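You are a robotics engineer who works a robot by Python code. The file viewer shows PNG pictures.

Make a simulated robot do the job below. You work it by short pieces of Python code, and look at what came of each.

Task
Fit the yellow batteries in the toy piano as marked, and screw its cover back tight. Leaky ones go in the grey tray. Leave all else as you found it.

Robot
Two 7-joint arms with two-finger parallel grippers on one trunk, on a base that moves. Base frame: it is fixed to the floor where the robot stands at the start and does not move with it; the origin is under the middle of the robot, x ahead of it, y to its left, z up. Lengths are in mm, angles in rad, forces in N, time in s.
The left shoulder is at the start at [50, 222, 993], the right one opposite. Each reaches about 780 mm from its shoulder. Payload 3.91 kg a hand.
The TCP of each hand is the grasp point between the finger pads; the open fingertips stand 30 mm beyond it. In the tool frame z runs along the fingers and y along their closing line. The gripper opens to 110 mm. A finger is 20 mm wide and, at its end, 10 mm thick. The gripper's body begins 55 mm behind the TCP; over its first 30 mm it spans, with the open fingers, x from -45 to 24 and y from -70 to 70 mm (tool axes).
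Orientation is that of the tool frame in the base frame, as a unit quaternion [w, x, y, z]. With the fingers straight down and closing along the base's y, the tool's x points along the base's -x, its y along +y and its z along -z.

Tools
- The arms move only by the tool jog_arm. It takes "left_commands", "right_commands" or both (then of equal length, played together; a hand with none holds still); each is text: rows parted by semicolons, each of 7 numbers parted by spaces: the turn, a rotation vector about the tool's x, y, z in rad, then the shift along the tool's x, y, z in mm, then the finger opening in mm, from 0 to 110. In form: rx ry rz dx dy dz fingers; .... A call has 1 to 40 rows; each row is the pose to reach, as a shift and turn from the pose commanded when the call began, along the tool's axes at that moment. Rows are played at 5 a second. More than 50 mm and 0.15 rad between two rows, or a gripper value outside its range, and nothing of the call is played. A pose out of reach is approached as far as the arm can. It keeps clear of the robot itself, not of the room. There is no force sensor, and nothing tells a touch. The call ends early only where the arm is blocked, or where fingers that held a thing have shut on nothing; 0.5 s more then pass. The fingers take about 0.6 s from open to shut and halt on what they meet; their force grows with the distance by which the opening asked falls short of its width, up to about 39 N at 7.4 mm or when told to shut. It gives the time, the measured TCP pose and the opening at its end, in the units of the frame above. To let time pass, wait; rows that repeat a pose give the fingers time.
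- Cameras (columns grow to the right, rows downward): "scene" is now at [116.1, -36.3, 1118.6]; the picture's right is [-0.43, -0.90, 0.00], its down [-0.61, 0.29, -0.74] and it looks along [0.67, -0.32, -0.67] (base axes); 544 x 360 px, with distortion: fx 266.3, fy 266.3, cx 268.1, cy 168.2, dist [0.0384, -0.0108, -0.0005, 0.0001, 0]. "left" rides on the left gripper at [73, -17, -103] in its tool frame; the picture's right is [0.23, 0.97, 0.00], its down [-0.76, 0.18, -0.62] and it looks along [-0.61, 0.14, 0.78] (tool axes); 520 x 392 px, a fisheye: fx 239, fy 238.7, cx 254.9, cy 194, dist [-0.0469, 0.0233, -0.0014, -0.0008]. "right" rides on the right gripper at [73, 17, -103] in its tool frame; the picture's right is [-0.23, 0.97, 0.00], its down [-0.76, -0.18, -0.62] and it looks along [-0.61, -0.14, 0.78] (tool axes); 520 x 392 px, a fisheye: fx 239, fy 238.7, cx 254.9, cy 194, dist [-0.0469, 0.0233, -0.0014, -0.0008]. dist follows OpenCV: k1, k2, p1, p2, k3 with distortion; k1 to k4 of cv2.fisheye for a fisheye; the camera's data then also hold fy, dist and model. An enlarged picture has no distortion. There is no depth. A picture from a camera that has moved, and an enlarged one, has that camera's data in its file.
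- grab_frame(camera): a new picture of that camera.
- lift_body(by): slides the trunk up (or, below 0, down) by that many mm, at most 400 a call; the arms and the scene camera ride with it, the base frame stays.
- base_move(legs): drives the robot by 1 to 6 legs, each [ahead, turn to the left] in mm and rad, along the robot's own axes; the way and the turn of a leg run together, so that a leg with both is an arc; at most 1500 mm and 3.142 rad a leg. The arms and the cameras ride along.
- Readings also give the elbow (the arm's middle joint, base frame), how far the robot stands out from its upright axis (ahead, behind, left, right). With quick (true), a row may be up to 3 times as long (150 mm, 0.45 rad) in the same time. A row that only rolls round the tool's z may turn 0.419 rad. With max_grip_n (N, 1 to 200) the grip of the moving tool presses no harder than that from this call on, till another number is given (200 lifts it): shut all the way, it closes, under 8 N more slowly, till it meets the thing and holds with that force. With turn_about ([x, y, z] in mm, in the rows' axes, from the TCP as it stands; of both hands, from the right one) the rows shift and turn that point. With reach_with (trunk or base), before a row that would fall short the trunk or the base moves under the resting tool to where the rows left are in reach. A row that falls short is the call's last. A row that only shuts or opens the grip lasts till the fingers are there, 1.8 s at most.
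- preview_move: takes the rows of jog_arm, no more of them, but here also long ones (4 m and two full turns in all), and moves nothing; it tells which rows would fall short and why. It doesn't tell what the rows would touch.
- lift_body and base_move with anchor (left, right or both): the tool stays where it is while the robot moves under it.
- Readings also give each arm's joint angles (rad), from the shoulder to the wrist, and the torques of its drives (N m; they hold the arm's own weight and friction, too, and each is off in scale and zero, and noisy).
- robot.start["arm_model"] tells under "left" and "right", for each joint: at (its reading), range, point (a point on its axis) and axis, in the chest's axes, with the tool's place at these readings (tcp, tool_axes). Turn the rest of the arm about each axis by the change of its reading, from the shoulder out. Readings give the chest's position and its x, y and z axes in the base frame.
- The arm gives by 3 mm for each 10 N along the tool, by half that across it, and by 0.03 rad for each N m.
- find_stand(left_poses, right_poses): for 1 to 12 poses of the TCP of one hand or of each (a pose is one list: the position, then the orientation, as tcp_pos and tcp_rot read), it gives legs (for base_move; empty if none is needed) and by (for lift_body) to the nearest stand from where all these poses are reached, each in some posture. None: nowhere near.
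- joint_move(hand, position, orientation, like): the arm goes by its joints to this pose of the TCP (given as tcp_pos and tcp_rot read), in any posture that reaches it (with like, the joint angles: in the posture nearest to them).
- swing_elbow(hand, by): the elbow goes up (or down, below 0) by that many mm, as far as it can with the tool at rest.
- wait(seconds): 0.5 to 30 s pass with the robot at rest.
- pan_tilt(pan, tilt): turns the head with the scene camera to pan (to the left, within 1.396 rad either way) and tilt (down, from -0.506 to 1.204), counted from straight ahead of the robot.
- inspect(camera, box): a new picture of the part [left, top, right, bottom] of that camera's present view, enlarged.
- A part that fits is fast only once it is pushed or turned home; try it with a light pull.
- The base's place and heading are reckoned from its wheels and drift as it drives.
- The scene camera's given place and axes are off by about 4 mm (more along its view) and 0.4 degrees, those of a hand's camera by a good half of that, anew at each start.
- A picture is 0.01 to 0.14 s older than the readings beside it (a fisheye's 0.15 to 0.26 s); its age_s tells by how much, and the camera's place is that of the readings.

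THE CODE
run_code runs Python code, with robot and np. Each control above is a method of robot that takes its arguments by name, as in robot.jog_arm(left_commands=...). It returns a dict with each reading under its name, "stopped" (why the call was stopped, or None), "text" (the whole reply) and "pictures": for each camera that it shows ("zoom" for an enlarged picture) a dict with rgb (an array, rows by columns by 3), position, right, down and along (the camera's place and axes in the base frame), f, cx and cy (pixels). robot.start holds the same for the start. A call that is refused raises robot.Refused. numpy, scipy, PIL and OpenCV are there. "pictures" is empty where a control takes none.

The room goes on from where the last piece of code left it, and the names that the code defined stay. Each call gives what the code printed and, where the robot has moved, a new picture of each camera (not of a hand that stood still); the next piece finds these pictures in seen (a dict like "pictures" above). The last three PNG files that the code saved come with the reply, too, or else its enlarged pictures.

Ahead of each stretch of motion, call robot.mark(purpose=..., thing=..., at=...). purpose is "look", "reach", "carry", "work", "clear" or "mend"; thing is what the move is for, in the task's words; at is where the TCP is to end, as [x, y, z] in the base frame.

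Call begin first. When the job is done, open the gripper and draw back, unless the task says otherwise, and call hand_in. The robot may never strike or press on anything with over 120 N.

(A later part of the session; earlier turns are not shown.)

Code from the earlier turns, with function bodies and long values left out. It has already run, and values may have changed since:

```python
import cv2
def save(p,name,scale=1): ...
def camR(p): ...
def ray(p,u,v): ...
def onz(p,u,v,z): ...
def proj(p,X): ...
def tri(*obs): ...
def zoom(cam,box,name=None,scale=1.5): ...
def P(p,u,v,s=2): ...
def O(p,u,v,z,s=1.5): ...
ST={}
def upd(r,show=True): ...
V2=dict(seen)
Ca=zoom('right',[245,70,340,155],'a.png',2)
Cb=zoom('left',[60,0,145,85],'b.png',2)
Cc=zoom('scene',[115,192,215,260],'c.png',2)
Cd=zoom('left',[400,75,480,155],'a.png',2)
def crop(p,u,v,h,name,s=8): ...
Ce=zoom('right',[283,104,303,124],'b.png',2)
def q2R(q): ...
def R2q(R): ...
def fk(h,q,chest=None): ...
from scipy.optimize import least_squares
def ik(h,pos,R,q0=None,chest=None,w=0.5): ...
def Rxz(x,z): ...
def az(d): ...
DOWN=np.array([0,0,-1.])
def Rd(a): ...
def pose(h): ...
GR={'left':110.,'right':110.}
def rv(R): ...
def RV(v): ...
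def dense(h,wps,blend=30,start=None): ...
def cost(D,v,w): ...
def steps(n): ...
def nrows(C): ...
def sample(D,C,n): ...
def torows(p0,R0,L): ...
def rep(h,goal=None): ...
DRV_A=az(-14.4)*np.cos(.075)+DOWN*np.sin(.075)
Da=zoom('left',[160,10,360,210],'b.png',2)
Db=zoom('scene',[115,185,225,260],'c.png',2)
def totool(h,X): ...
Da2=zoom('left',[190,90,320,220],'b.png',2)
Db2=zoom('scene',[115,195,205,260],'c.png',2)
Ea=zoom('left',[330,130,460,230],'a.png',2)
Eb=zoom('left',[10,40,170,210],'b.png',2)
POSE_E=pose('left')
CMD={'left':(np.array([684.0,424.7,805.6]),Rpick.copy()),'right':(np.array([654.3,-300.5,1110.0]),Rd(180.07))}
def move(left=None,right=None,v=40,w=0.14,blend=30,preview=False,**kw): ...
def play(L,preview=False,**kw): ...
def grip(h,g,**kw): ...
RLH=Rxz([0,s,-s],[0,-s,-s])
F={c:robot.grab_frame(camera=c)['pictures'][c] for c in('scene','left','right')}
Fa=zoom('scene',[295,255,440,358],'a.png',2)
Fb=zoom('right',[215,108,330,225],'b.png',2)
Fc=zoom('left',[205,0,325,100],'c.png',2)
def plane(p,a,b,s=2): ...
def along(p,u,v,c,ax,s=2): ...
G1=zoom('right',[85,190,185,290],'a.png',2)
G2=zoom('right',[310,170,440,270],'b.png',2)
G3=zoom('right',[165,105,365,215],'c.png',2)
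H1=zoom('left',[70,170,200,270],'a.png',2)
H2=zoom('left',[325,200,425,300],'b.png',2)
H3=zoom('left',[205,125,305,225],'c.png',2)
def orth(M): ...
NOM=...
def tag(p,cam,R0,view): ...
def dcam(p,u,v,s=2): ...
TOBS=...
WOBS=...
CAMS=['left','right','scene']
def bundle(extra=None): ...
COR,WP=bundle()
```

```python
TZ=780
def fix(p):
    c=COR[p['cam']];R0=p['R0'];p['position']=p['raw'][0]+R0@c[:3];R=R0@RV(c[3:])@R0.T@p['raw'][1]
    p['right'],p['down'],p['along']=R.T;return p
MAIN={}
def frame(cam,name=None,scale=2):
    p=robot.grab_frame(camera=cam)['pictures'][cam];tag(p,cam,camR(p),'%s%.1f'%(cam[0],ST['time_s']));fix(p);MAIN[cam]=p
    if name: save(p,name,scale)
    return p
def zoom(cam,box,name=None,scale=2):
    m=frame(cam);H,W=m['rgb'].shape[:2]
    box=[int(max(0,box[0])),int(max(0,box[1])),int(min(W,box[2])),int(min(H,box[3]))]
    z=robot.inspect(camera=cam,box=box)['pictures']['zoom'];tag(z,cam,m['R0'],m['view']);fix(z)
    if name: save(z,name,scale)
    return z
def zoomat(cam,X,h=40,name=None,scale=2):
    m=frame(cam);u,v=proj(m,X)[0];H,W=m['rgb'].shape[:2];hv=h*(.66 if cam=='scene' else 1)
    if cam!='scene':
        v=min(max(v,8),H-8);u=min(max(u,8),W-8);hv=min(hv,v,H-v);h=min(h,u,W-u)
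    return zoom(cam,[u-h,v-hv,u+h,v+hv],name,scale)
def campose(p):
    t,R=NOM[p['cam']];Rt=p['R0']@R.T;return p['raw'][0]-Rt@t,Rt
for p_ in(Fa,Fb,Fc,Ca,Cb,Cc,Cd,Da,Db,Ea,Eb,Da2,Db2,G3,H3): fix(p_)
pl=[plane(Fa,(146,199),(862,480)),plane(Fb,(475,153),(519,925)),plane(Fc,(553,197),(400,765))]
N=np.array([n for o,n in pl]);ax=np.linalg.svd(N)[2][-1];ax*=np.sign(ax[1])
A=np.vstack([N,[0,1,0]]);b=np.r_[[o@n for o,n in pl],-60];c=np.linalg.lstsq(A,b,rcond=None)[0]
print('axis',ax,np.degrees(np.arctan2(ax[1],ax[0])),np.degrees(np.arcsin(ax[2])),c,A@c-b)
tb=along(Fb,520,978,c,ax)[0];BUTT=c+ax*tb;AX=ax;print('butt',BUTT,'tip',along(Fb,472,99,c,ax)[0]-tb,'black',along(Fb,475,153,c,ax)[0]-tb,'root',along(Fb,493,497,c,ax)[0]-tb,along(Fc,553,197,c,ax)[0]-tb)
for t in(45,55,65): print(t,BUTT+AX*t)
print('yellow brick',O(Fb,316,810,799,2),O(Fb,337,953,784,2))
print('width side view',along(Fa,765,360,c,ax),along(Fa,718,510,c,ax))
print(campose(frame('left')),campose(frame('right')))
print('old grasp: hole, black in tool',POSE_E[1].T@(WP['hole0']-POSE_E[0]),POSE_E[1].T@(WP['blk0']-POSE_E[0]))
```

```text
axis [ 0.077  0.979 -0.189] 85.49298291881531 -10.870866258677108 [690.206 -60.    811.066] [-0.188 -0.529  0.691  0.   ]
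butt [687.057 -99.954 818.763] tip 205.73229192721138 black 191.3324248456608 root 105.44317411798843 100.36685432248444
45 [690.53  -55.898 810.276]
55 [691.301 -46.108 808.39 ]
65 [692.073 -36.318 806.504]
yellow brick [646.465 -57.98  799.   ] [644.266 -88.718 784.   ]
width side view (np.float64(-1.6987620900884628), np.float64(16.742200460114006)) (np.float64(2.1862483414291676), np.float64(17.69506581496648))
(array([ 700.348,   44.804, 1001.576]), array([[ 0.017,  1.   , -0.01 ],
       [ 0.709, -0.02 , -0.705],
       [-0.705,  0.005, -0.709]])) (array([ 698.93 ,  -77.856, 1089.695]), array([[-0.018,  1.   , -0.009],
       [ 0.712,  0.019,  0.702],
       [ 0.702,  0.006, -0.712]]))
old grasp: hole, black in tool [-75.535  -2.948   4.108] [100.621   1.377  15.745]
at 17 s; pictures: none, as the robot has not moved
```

```python
def resync(h):
    a=pose(h);b=campose(frame(h));CMD[h]=((a[0]+b[0])/2,orth(a[1]+b[1]))
resync('left');resync('right');GR['left']=0;GR['right']=56
tl=np.radians(5);hz=az(85.5)
RG=Rxz(hz*np.cos(tl)+DOWN*np.sin(tl),DOWN*np.cos(tl)-hz*np.sin(tl))
PG=BUTT+AX*58-RG[:,2]*8
aL=RG.T@AX;bL=RG.T@(BUTT-PG);print(PG,aL,bL)
PLH=np.array([690,30,975.])
aW=RLH@aL;bW=PLH+RLH@bL
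RRH=Rxz([1,0,0],aW)
print(aW,bW,'tip',bW+206*aW)
Lr={'left':[(PG-RG[:,2]*70,RG,48),(PG,RG,48),(PG,RG,30),(PG+[0,0,50],RG,30),(PLH,RLH,30),(PLH,RLH,30),(PLH,RLH,30),(PLH,RLH,30)],
    'right':[(bW-aW*170,RRH,46)]*5+[(bW-aW*50,RRH,46),(bW+aW*14,RRH,46),(bW+aW*45,RRH,46)]}
r=play(Lr,preview=True)
print(ik('left',PG,RG),ik('left',PLH,RLH),ik('right',bW+aW*45,RRH),bW-aW*170,sep='\n')
```

```text
[691.587 -42.476 815.794] [0.995 0.    0.102] [-57.696  -0.007   2.067]
[ 0.     0.631 -0.776] [ 689.993  -12.259 1014.335] tip [690.018 117.742 854.536]
8 rows; right hand would fall short: row 8 (row 8: joint 1, 2 at its end (1 is at the shoulder); short by 17.0 mm and 0.0 rad; another posture of the arm reaches the last pose; with reach_with the robot looks for a place from which the rows are in reach)
(array([ 1.637,  0.066, -2.079,  1.569, -1.475,  0.983,  2.947]), np.float64(0.0014690346321309842), array([ 646.226,  223.761, 1142.402]))
(array([ 1.686,  0.804, -1.788,  2.012, -1.147,  0.709,  2.554]), np.float64(0.0004382550551133766), array([ 567.433,  422.109, 1153.41 ]))
(array([-1.152,  2.566,  1.073,  1.991, -1.006,  0.551,  1.061]), np.float64(13.448390327303844), array([ 589.398, -370.51 , 1229.166]))
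[ 689.973 -119.541 1146.209]
at 17 s; pictures: scene
```

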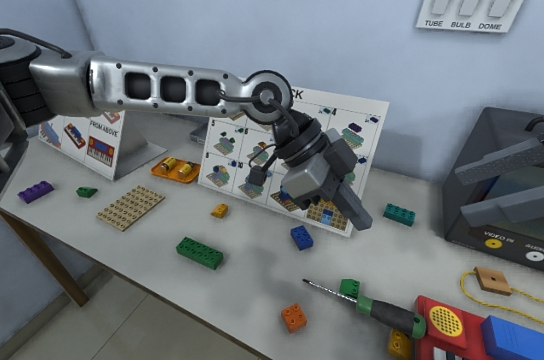

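```python
PLH=np.array([690,-25,975.])
bW=PLH+RLH@bL
Lr={'left':[(PG-RG[:,2]*70,RG,48),(PG,RG,48),(PG,RG,30),(PG+[0,0,50],RG,30),(PLH,RLH,30),(PLH,RLH,30),(PLH,RLH,30),(PLH,RLH,30)],
    'right':[(bW-aW*150,RRH,46)]*5+[(bW-aW*50,RRH,46),(bW+aW*14,RRH,46),(bW+aW*47,RRH,46)]}
r=play(Lr,preview=True)
print(ik('right',bW+aW*45,RRH),bW-aW*150,ik('right',np.array([720,-253,1005]),Rd(-60),[-.8,2.4,.9,1.9,-.6,1.5,2]),sep='\n')
r=move(left=[(PG-RG[:,2]*75,RG,48)],right=[(bW-aW*150,RRH,46)],preview=True)
```

```text
8 rows; every row is in reach
(array([-0.937,  2.566,  0.774,  2.011, -0.552,  0.469,  0.606]), np.float64(0.008161560731520117), array([ 564.52 , -373.529, 1273.218]))
[ 689.975 -161.919 1130.694]
(array([-0.787,  2.31 ,  0.759,  1.879, -1.132,  1.275,  1.819]), np.float64(0.0006709696620421227), array([ 508.277, -433.868, 1270.919]))
13 rows; every row is in reach
at 17 s; pictures: scene
```

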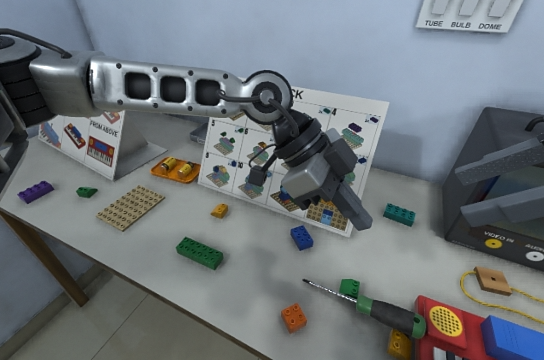

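```python
robot.mark(purpose='mend',thing='screwdriver',at=PG.tolist())
r=move(left=[(PG-RG[:,2]*65,RG,48)],right=[(bW-aW*150,RRH,46)])
upd(robot.pan_tilt(pan=-0.35,tilt=0.88),False)
Ia=zoom('left',[170,30,350,210],'a.png')
Ib=zoomat('scene',PG+[0,0,20],80,'b.png')
def draw(p,Xs,name,s=2,lines=None):
    im=cv2.resize(p['rgb'],None,fx=s,fy=s,interpolation=cv2.INTER_CUBIC)
    if len(Xs):
        for u,v in proj(p,Xs): cv2.drawMarker(im,(int(round((u+.5)*s-.5)),int(round((v+.5)*s-.5))),(255,0,255),cv2.MARKER_CROSS,12,1)
    for Ln in lines or []:
        q=np.round(((proj(p,Ln)+.5)*s-.5)*16).astype(np.int32);cv2.polylines(im,[q],False,(0,255,255),1,cv2.LINE_AA,4)
    save(im,name)
Xs=[BUTT+AX*t for t in(0,58,103,191)]
draw(Ia,Xs,'a.png');draw(Ib,Xs,'b.png')
```

```text
rows 13 t 20.4 stopped None
left [691.4 -35.  879.2] z [-0.008 -0.083 -0.997] xaz 85.5 g 49.0 
  q [1.785, 0.113, -2.026, 1.653, -1.354, 1.052, 2.927] tau [13.23, 0.86, 5.84, -0.24, 0.08, -0.14, -0.1] elb [639.7, 237.8, 1190.6] chest [298.5, -1.1, 1132.9]
  err [-0.632  1.828 -1.346] [ 0.004  0.001 -0.001]
right [ 691.  -162.5 1131.2] z [-0.001  0.629 -0.777] xaz -0.1 g 48.1 
  q [-0.37, 2.375, 0.478, 1.883, -0.204, 1.037, 0.321] tau [9.05, 3.95, 4.99, -2.4, 0.41, -0.16, -0.06] elb [445.7, -422.6, 1331.1] chest [298.5, -1.1, 1132.9]
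  err [ 1.025 -0.581  0.506] [-0.002  0.003 -0.001]
at 22 s; pictures: scene, right, left, a.png, b.png
```

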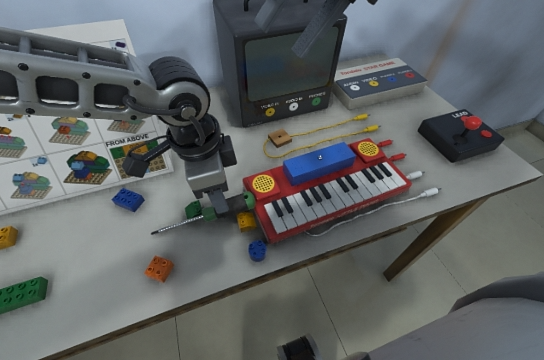

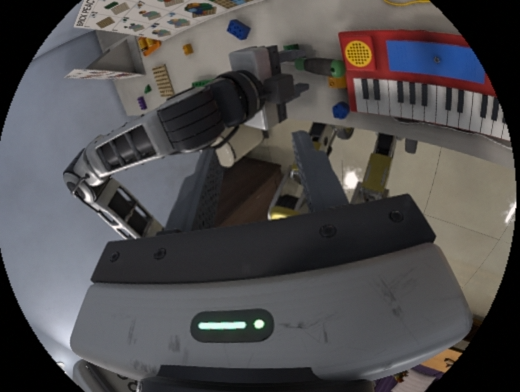

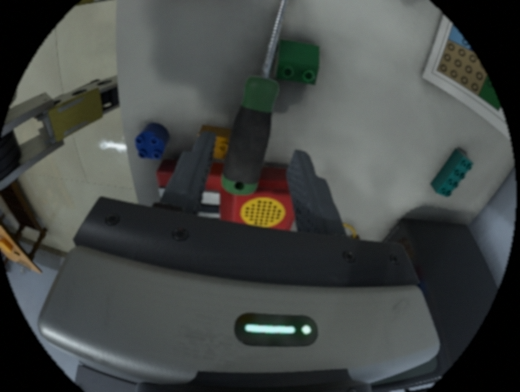

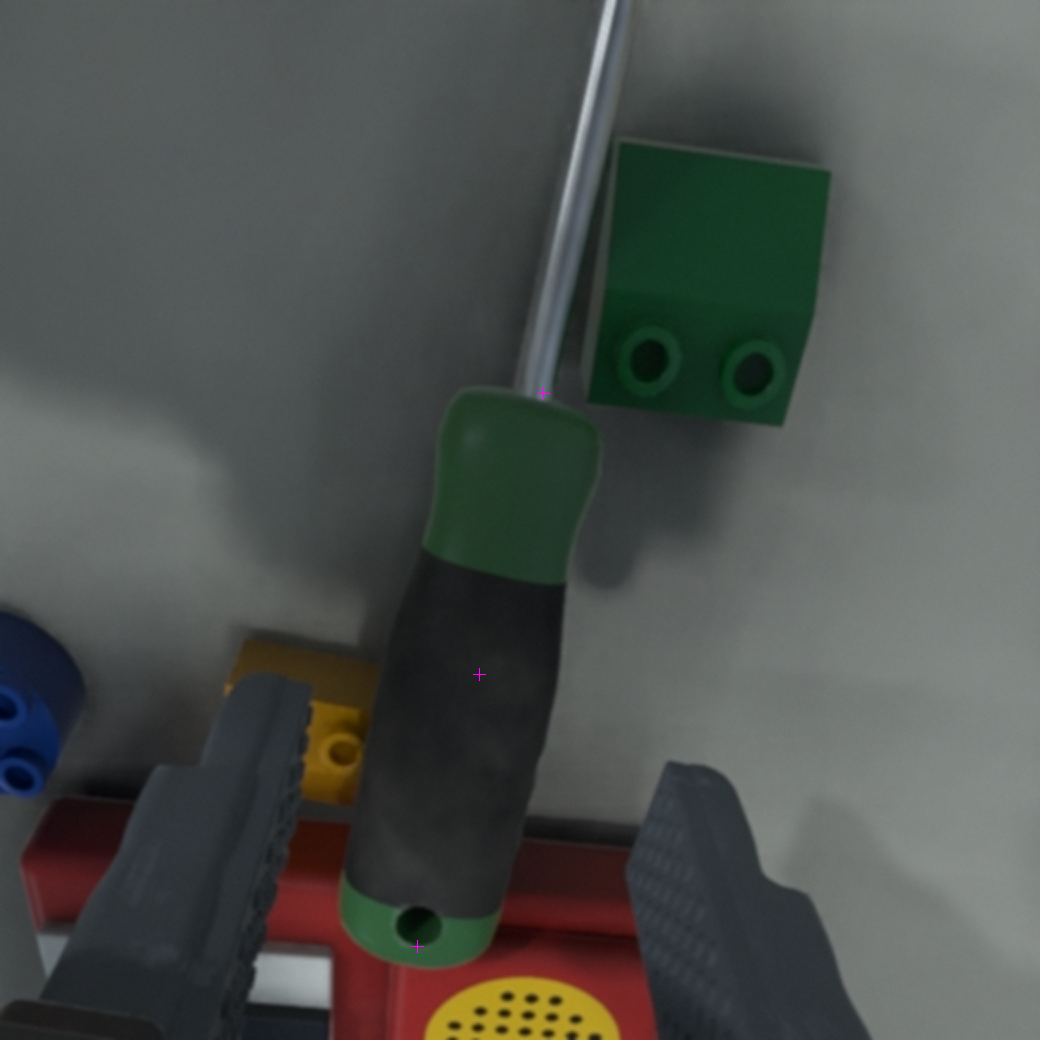

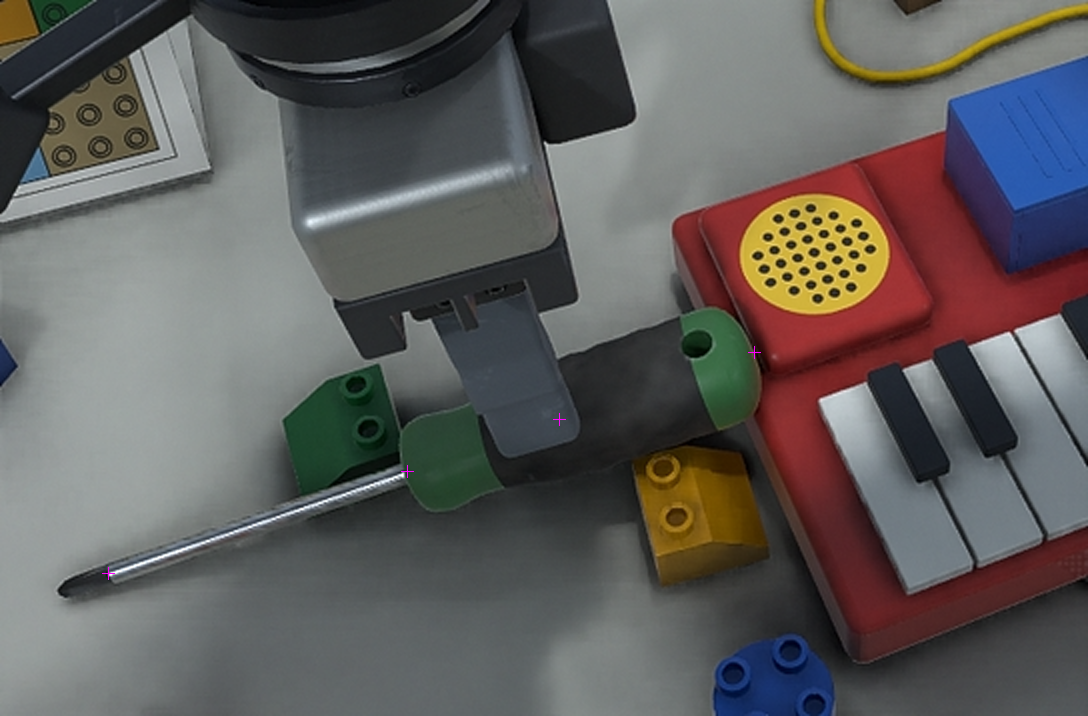

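```python
PG2=PG+[0,-2.5,0.5]
robot.mark(purpose='mend',thing='screwdriver',at=PG2.tolist())
move(left=[(PG2,RG,46)],v=25)
grip('left',0)
move(left=[(PG2+[0,0,30],RG)],v=20)
Ja=zoom('left',[170,30,350,210],'a.png')
Jb=zoomat('scene',PG+[0,30,20],80,'b.png')
p,R=campose(Ja);Xs=[p+R@(bL+aL*t) for t in(0,58,103,191)]
draw(Ja,Xs,'a.png');draw(Jb,Xs,'b.png')
```

```text
rows 4 t 23.1 stopped None
left [690.2 -44.9 815.6] z [-0.008 -0.083 -0.997] xaz 85.5 g 46.0 
  q [1.656, 0.047, -2.103, 1.56, -1.447, 0.963, 2.941] tau [13.39, -0.16, 5.24, -0.84, 0.09, -0.19, -0.08] elb [646.5, 216.3, 1146.4] chest [298.5, -1.2, 1132.9]
  err [-1.387  0.076 -0.694] [ 0.004  0.001 -0.001]
rows 1 t 23.8 stopped None
left [691.7 -44.2 815.2] z [-0.006 -0.085 -0.996] xaz 85.5 g 31.5 
  q [1.655, 0.047, -2.101, 1.557, -1.447, 0.963, 2.939] tau [13.93, 0.26, 5.76, 0.42, 0.06, -0.09, -0.1] elb [643.8, 216.7, 1149.2] chest [298.5, -1.2, 1132.9]
  err [ 0.113  0.776 -1.094] [ 0.002 -0.001 -0.001]
rows 2 t 24.7 stopped None
left [692.3 -43.9 844.7] z [-0.006 -0.085 -0.996] xaz 85.5 g 31.5 
  q [1.714, 0.07, -2.061, 1.599, -1.405, 1.009, 2.937] tau [14.25, 0.88, 6.33, 0.12, 0.19, 0.02, -0.14] elb [645.7, 227.6, 1164.1] chest [298.5, -1.3, 1132.8]
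  err [ 0.713  1.076 -1.594] [ 0.002 -0.001 -0.001]
at 25 s; pictures: scene, left, a.png, b.png
```

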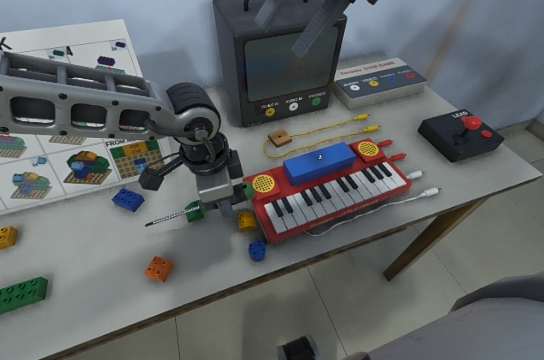

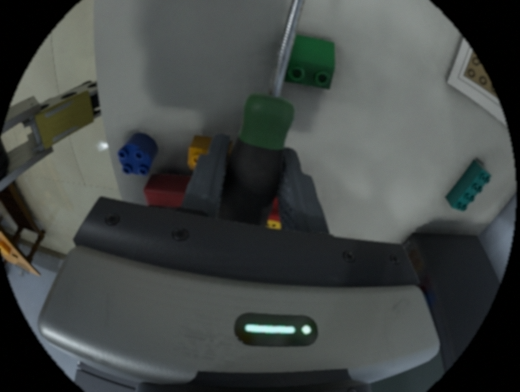

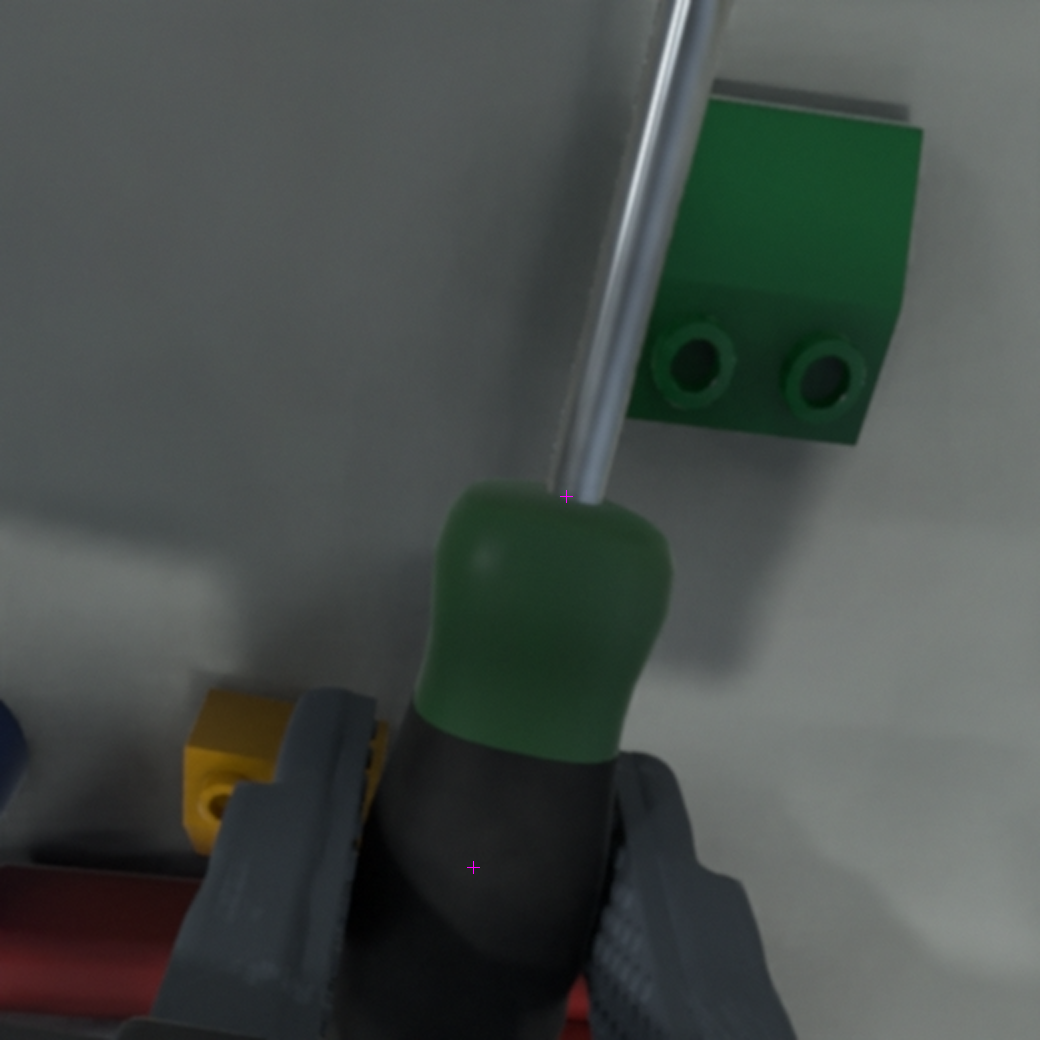

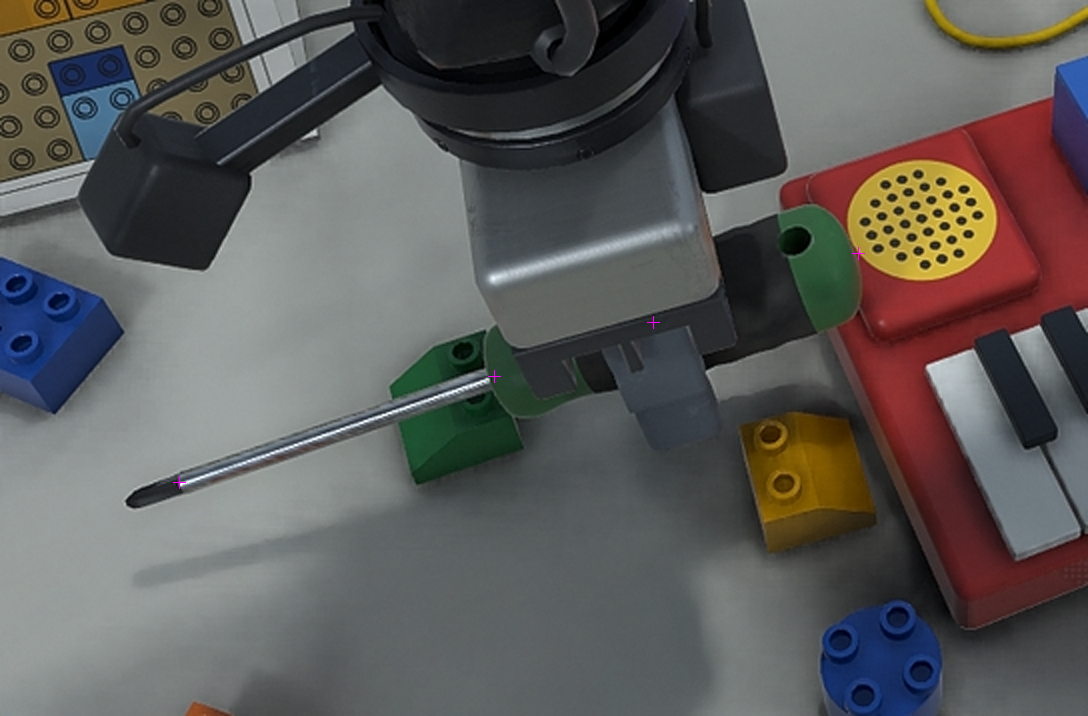

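```python
robot.mark(purpose='carry',thing='screwdriver',at=PLH.tolist())
move(left=[(PLH,RLH)],right=[(bW-aW*60,RRH,46)],v=25,w=0.11)
Ka=zoom('left',[170,30,350,210])
p,R=campose(Ka);Xs=[p+R@(bL+aL*t) for t in(0,58,103,191)]
Kb=zoomat('scene',Xs[1],125)
Kc=zoomat('right',Xs[1],70)
draw(Ka,Xs,'a.png');draw(Kb,Xs,'b.png');draw(Kc,Xs,'c.png')
```

```text
rows 8 t 26.8 stopped None
left [690.1 -25.8 975.6] z [-0.001 -0.706 -0.708] xaz 89.9 g 31.5 
  q [1.676, 0.623, -1.77, 1.951, -1.246, 0.667, 2.723] tau [12.89, -0.5, 7.21, 0.02, 0.34, -0.63, -0.11] elb [598.8, 382.1, 1155.8] chest [298.5, -1.3, 1132.4]
  err [ 0.1 -0.8  0.6] [ 0.002 -0.001 -0.001]
right [ 690.4 -106.2 1060.3] z [-0.001  0.629 -0.777] xaz -0.1 g 48.1 
  q [-0.639, 2.395, 0.665, 1.995, -0.379, 0.77, 0.464] tau [11.32, 2.29, 5.08, -1.9, 0.38, -0.22, -0.02] elb [496.1, -417.6, 1305.7] chest [298.5, -1.3, 1132.4]
  err [ 0.414 -1.077 -0.579] [-0.002  0.003 -0.001]
at 27 s; pictures: scene, right, left, a.png, b.png, c.png
```

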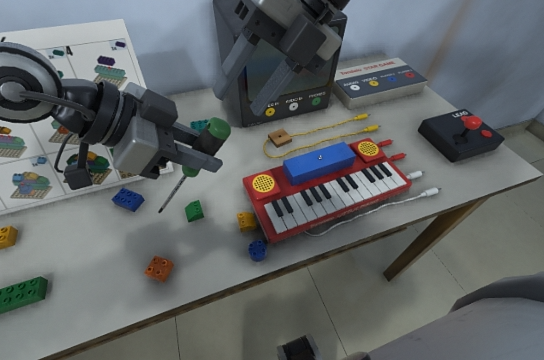

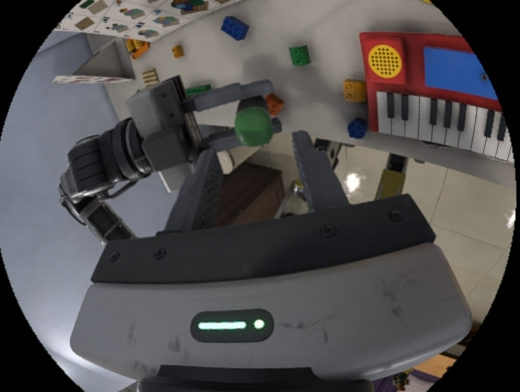

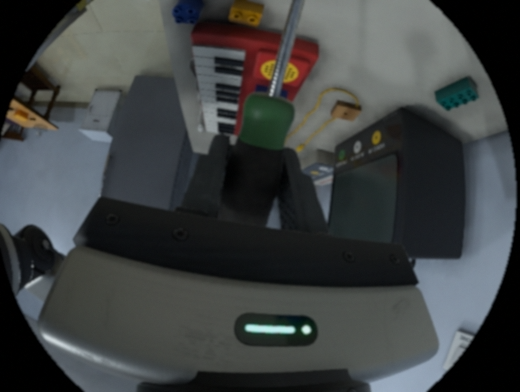

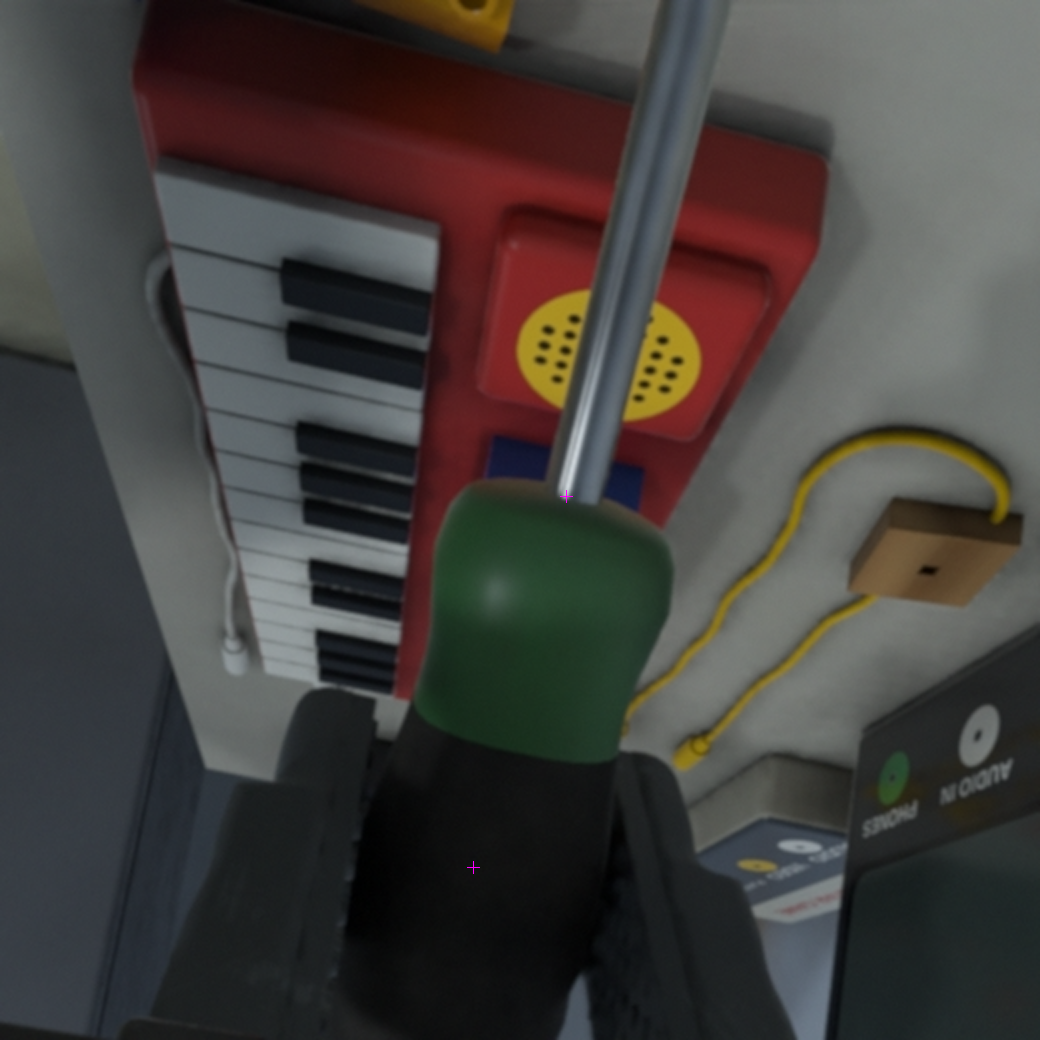

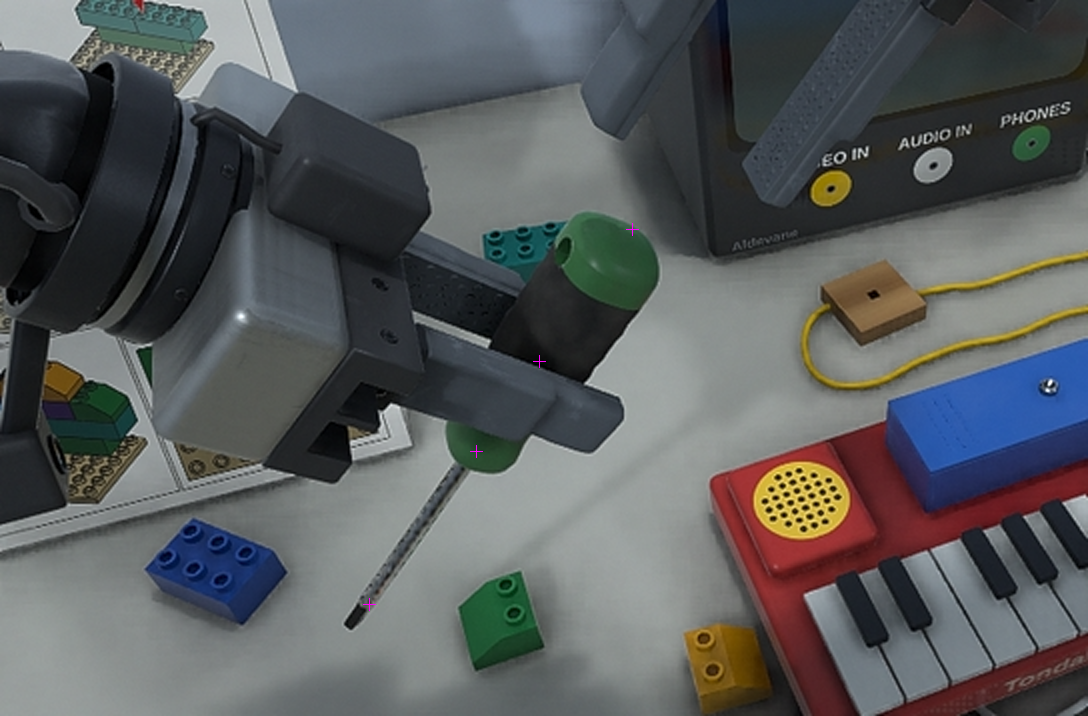

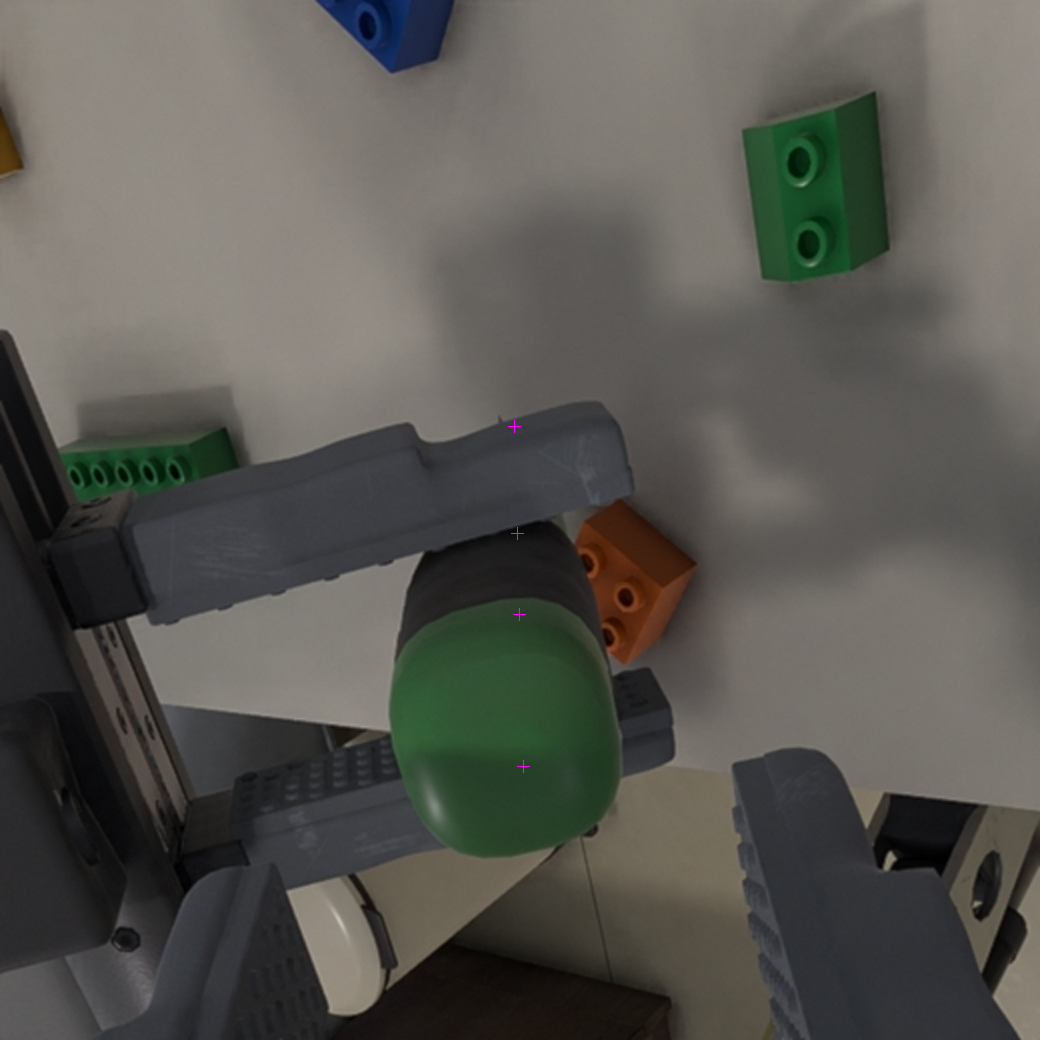

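```python
pL,RL=campose(Ka);pR,RR=campose(Kc)
print('cam-derived',pL-CMD['left'][0],rv(RL@CMD['left'][1].T),pR-CMD['right'][0],rv(RR@CMD['right'][1].T))
def pr(p,X): return np.round(proj(p,X)*2+.5,1)
print(pr(Kc,[pL+RL@np.array(v) for v in[(-9.5,16.5,30),(-9.5,-16.5,30),(9.5,-16.5,30)]]),'obs (633,492),(671,706),(652,669)')
print(pr(Kb,[pR+RR@np.array(v) for v in[(-9.5,-24.8,30),(-9.5,24.8,30),(9.5,24.8,30)]]),'obs (622,139),(765,203),(744,160)')
tip,e=tri(P(Kb,348,628),P(Kc,499,416));print('tip',tip,e,RR.T@(tip-pR),RL.T@(tip-pL))
bc,e=tri(P(Kb,607,262),P(Kc,506,728));print('buttcap',bc,e,RR.T@(bc-pR),RL.T@(bc-pL))
Kd=zoom('left',[240,0,360,16],'a.png')
Ke=zoomat('scene',tip,45,'b.png')
```

```text
cam-derived [-0.222  0.251  0.944] [ 0.002  0.002 -0.003] [-0.859  0.167  2.064] [-0.003  0.004  0.   ]
[[648.  482.9]
 [681.4 698.6]
 [659.1 659.2]] obs (633,492),(671,706),(652,669)
[[621.7 138.2]
 [760.7 198.7]
 [741.6 162.2]] obs (622,139),(765,203),(744,160)
tip [689.318  65.448 857.575] [0.96, 0.96] [  0.987  -3.464 266.834] [147.43   -0.431  20.279]
buttcap [ 689.33   -57.276 1005.752] [0.73, 0.73] [ 0.424 -1.141 74.449] [-44.082  -0.427   1.818]
at 27 s; pictures: a.png, b.png
```

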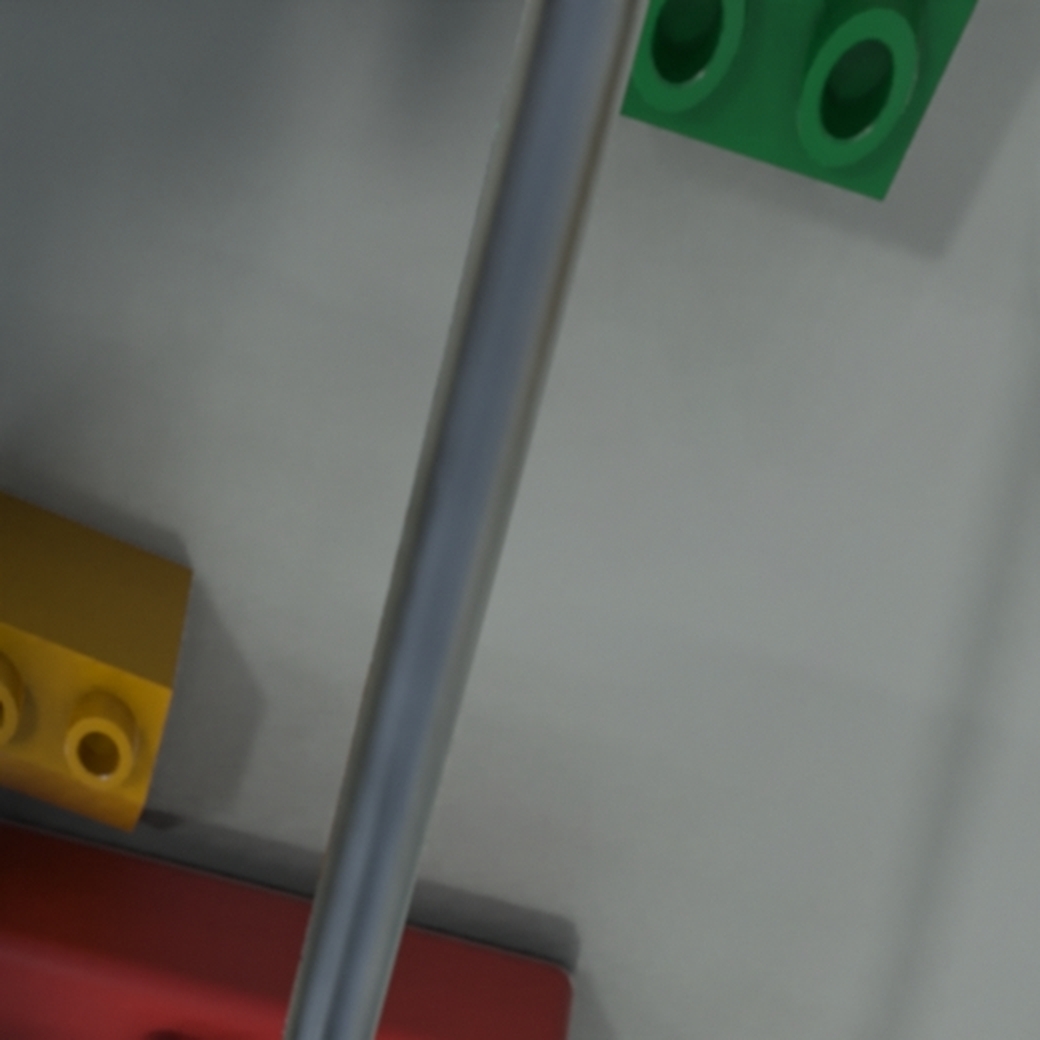

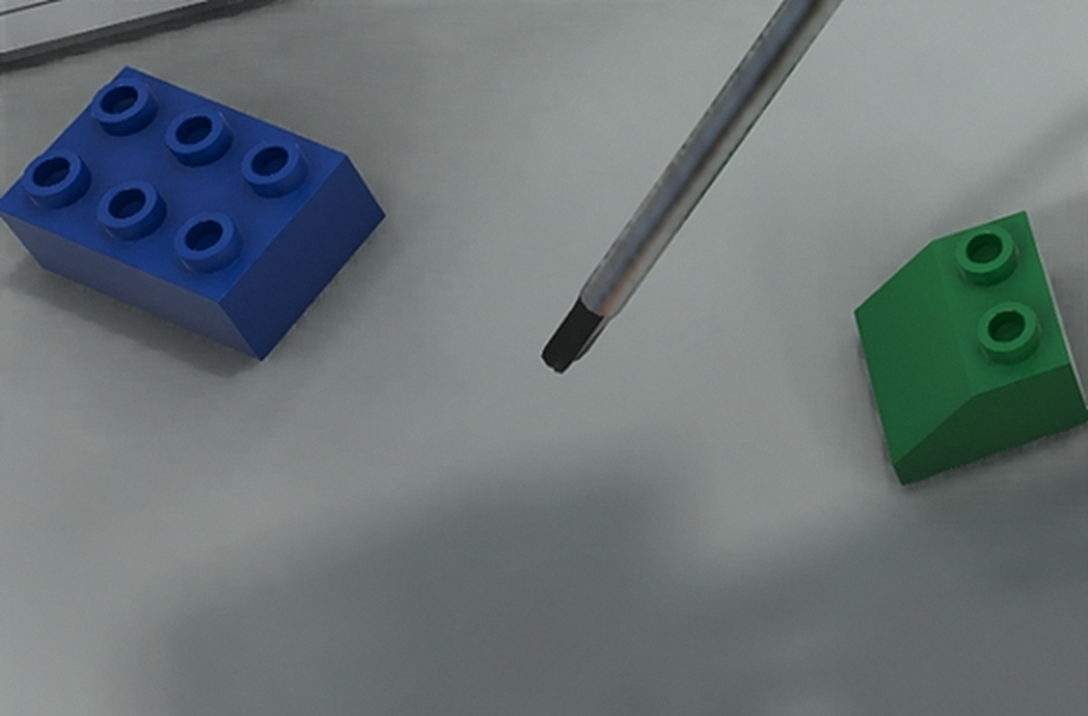

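```python
p,R=CMD['right']
PRH=p+R@np.array([0,-2,106]);RRH2=R@RV([0.012,0,0])
robot.mark(purpose='reach',thing='screwdriver',at=PRH.tolist())
move(right=[(p+R@np.array([0,-1.5,35]),RRH2),(PRH,RRH2)],v=22)
La=zoom('left',[150,30,370,250],'a.png');Lb=zoomat('scene',PRH,90,'b.png');Lc=zoom('right',[160,40,360,240],'c.png')
```

```text
rows 7 t 28.6 stopped None
right [690.8 -35.1 979.7] z [ 0.001  0.641 -0.767] xaz 0.1 g 48.1 
  q [-0.944, 2.562, 0.782, 2.011, -0.55, 0.464, 0.602] tau [12.05, 1.07, 5.5, -1.3, 0.28, -0.26, -0.07] elb [564.7, -373.9, 1271.0] chest [298.4, -1.2, 1132.9]
  err [ 0.801  1.578 -0.214] [ 0.001 -0.002  0.001]
at 29 s; pictures: scene, right, a.png, b.png, c.png
```

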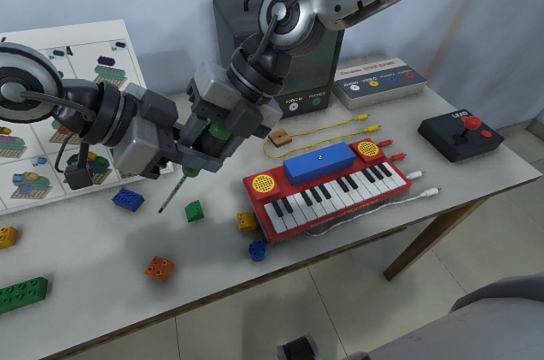

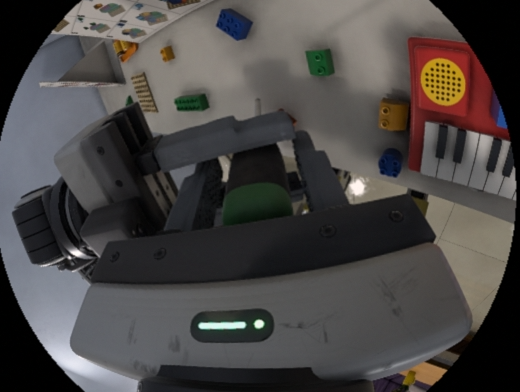

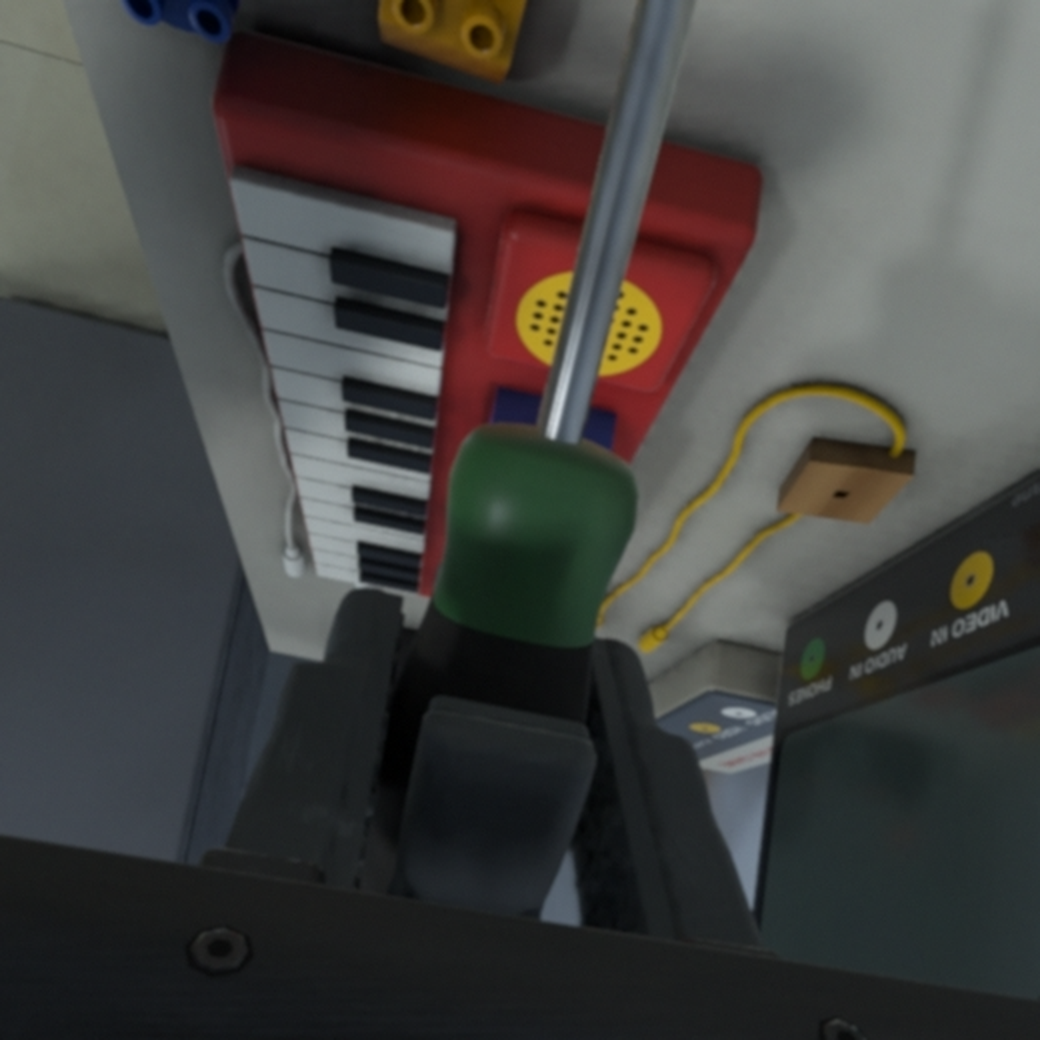

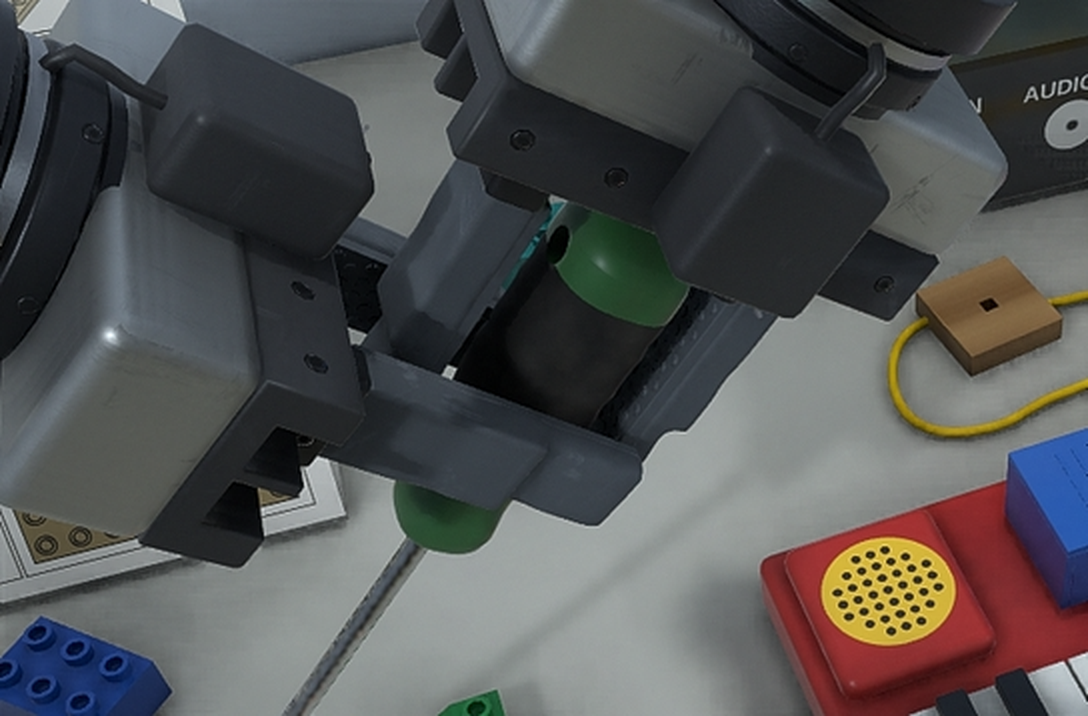

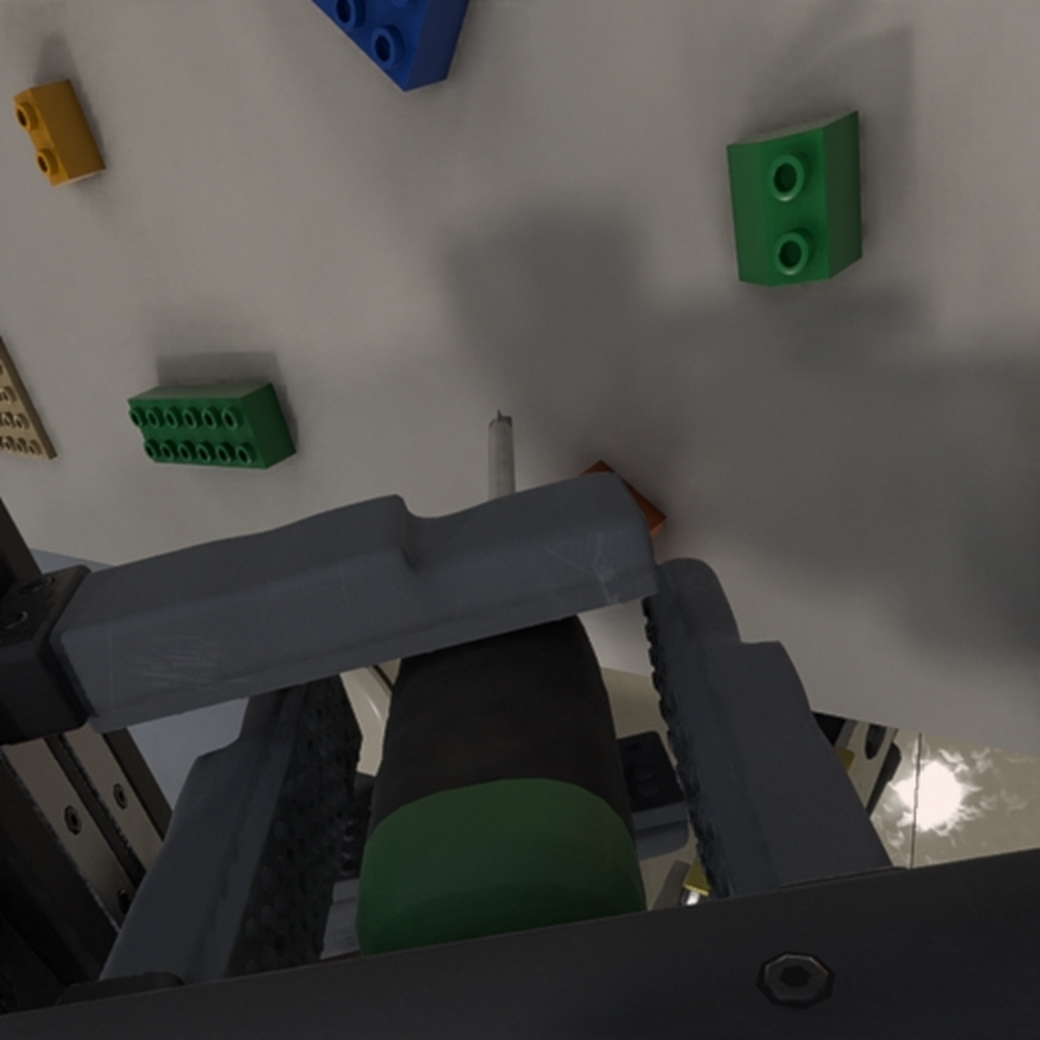

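```python
grip('right',0)
Ma=zoom('right',[160,40,360,240],'a.png')
SCREW=WP['screw'].copy()
Mb=zoomat('right',SCREW,15,'b.png');Mc=zoomat('scene',SCREW,15,'c.png')
tag(Ce,'right',camR(V2['right']),'Vr');fix(Ce)
def azim(p,a,b,z,s=2):
    d=O(p,*b,z,s)-O(p,*a,z,s);return np.degrees(np.arctan2(d[1],d[0]))
print(azim(Ce,(503,497),(512,552),844),azim(Ce,(483,527),(535,515),844))
```

```text
rows 1 t 29.1 stopped None
right [689.7 -36.8 978.7] z [-0.001  0.639 -0.769] xaz 0.1 g 29.2 
  q [-0.944, 2.562, 0.78, 2.011, -0.548, 0.464, 0.6] tau [13.66, 1.51, 6.27, -0.97, 0.41, -0.47, 0.04] elb [564.7, -373.9, 1271.0] chest [298.5, -1.2, 1132.9]
  err [-0.299 -0.122 -1.214] [-0.001 -0.001  0.002]
2.0957483723720336 90.38277834390703
at 29 s; pictures: scene, right, a.png, b.png, c.png
```

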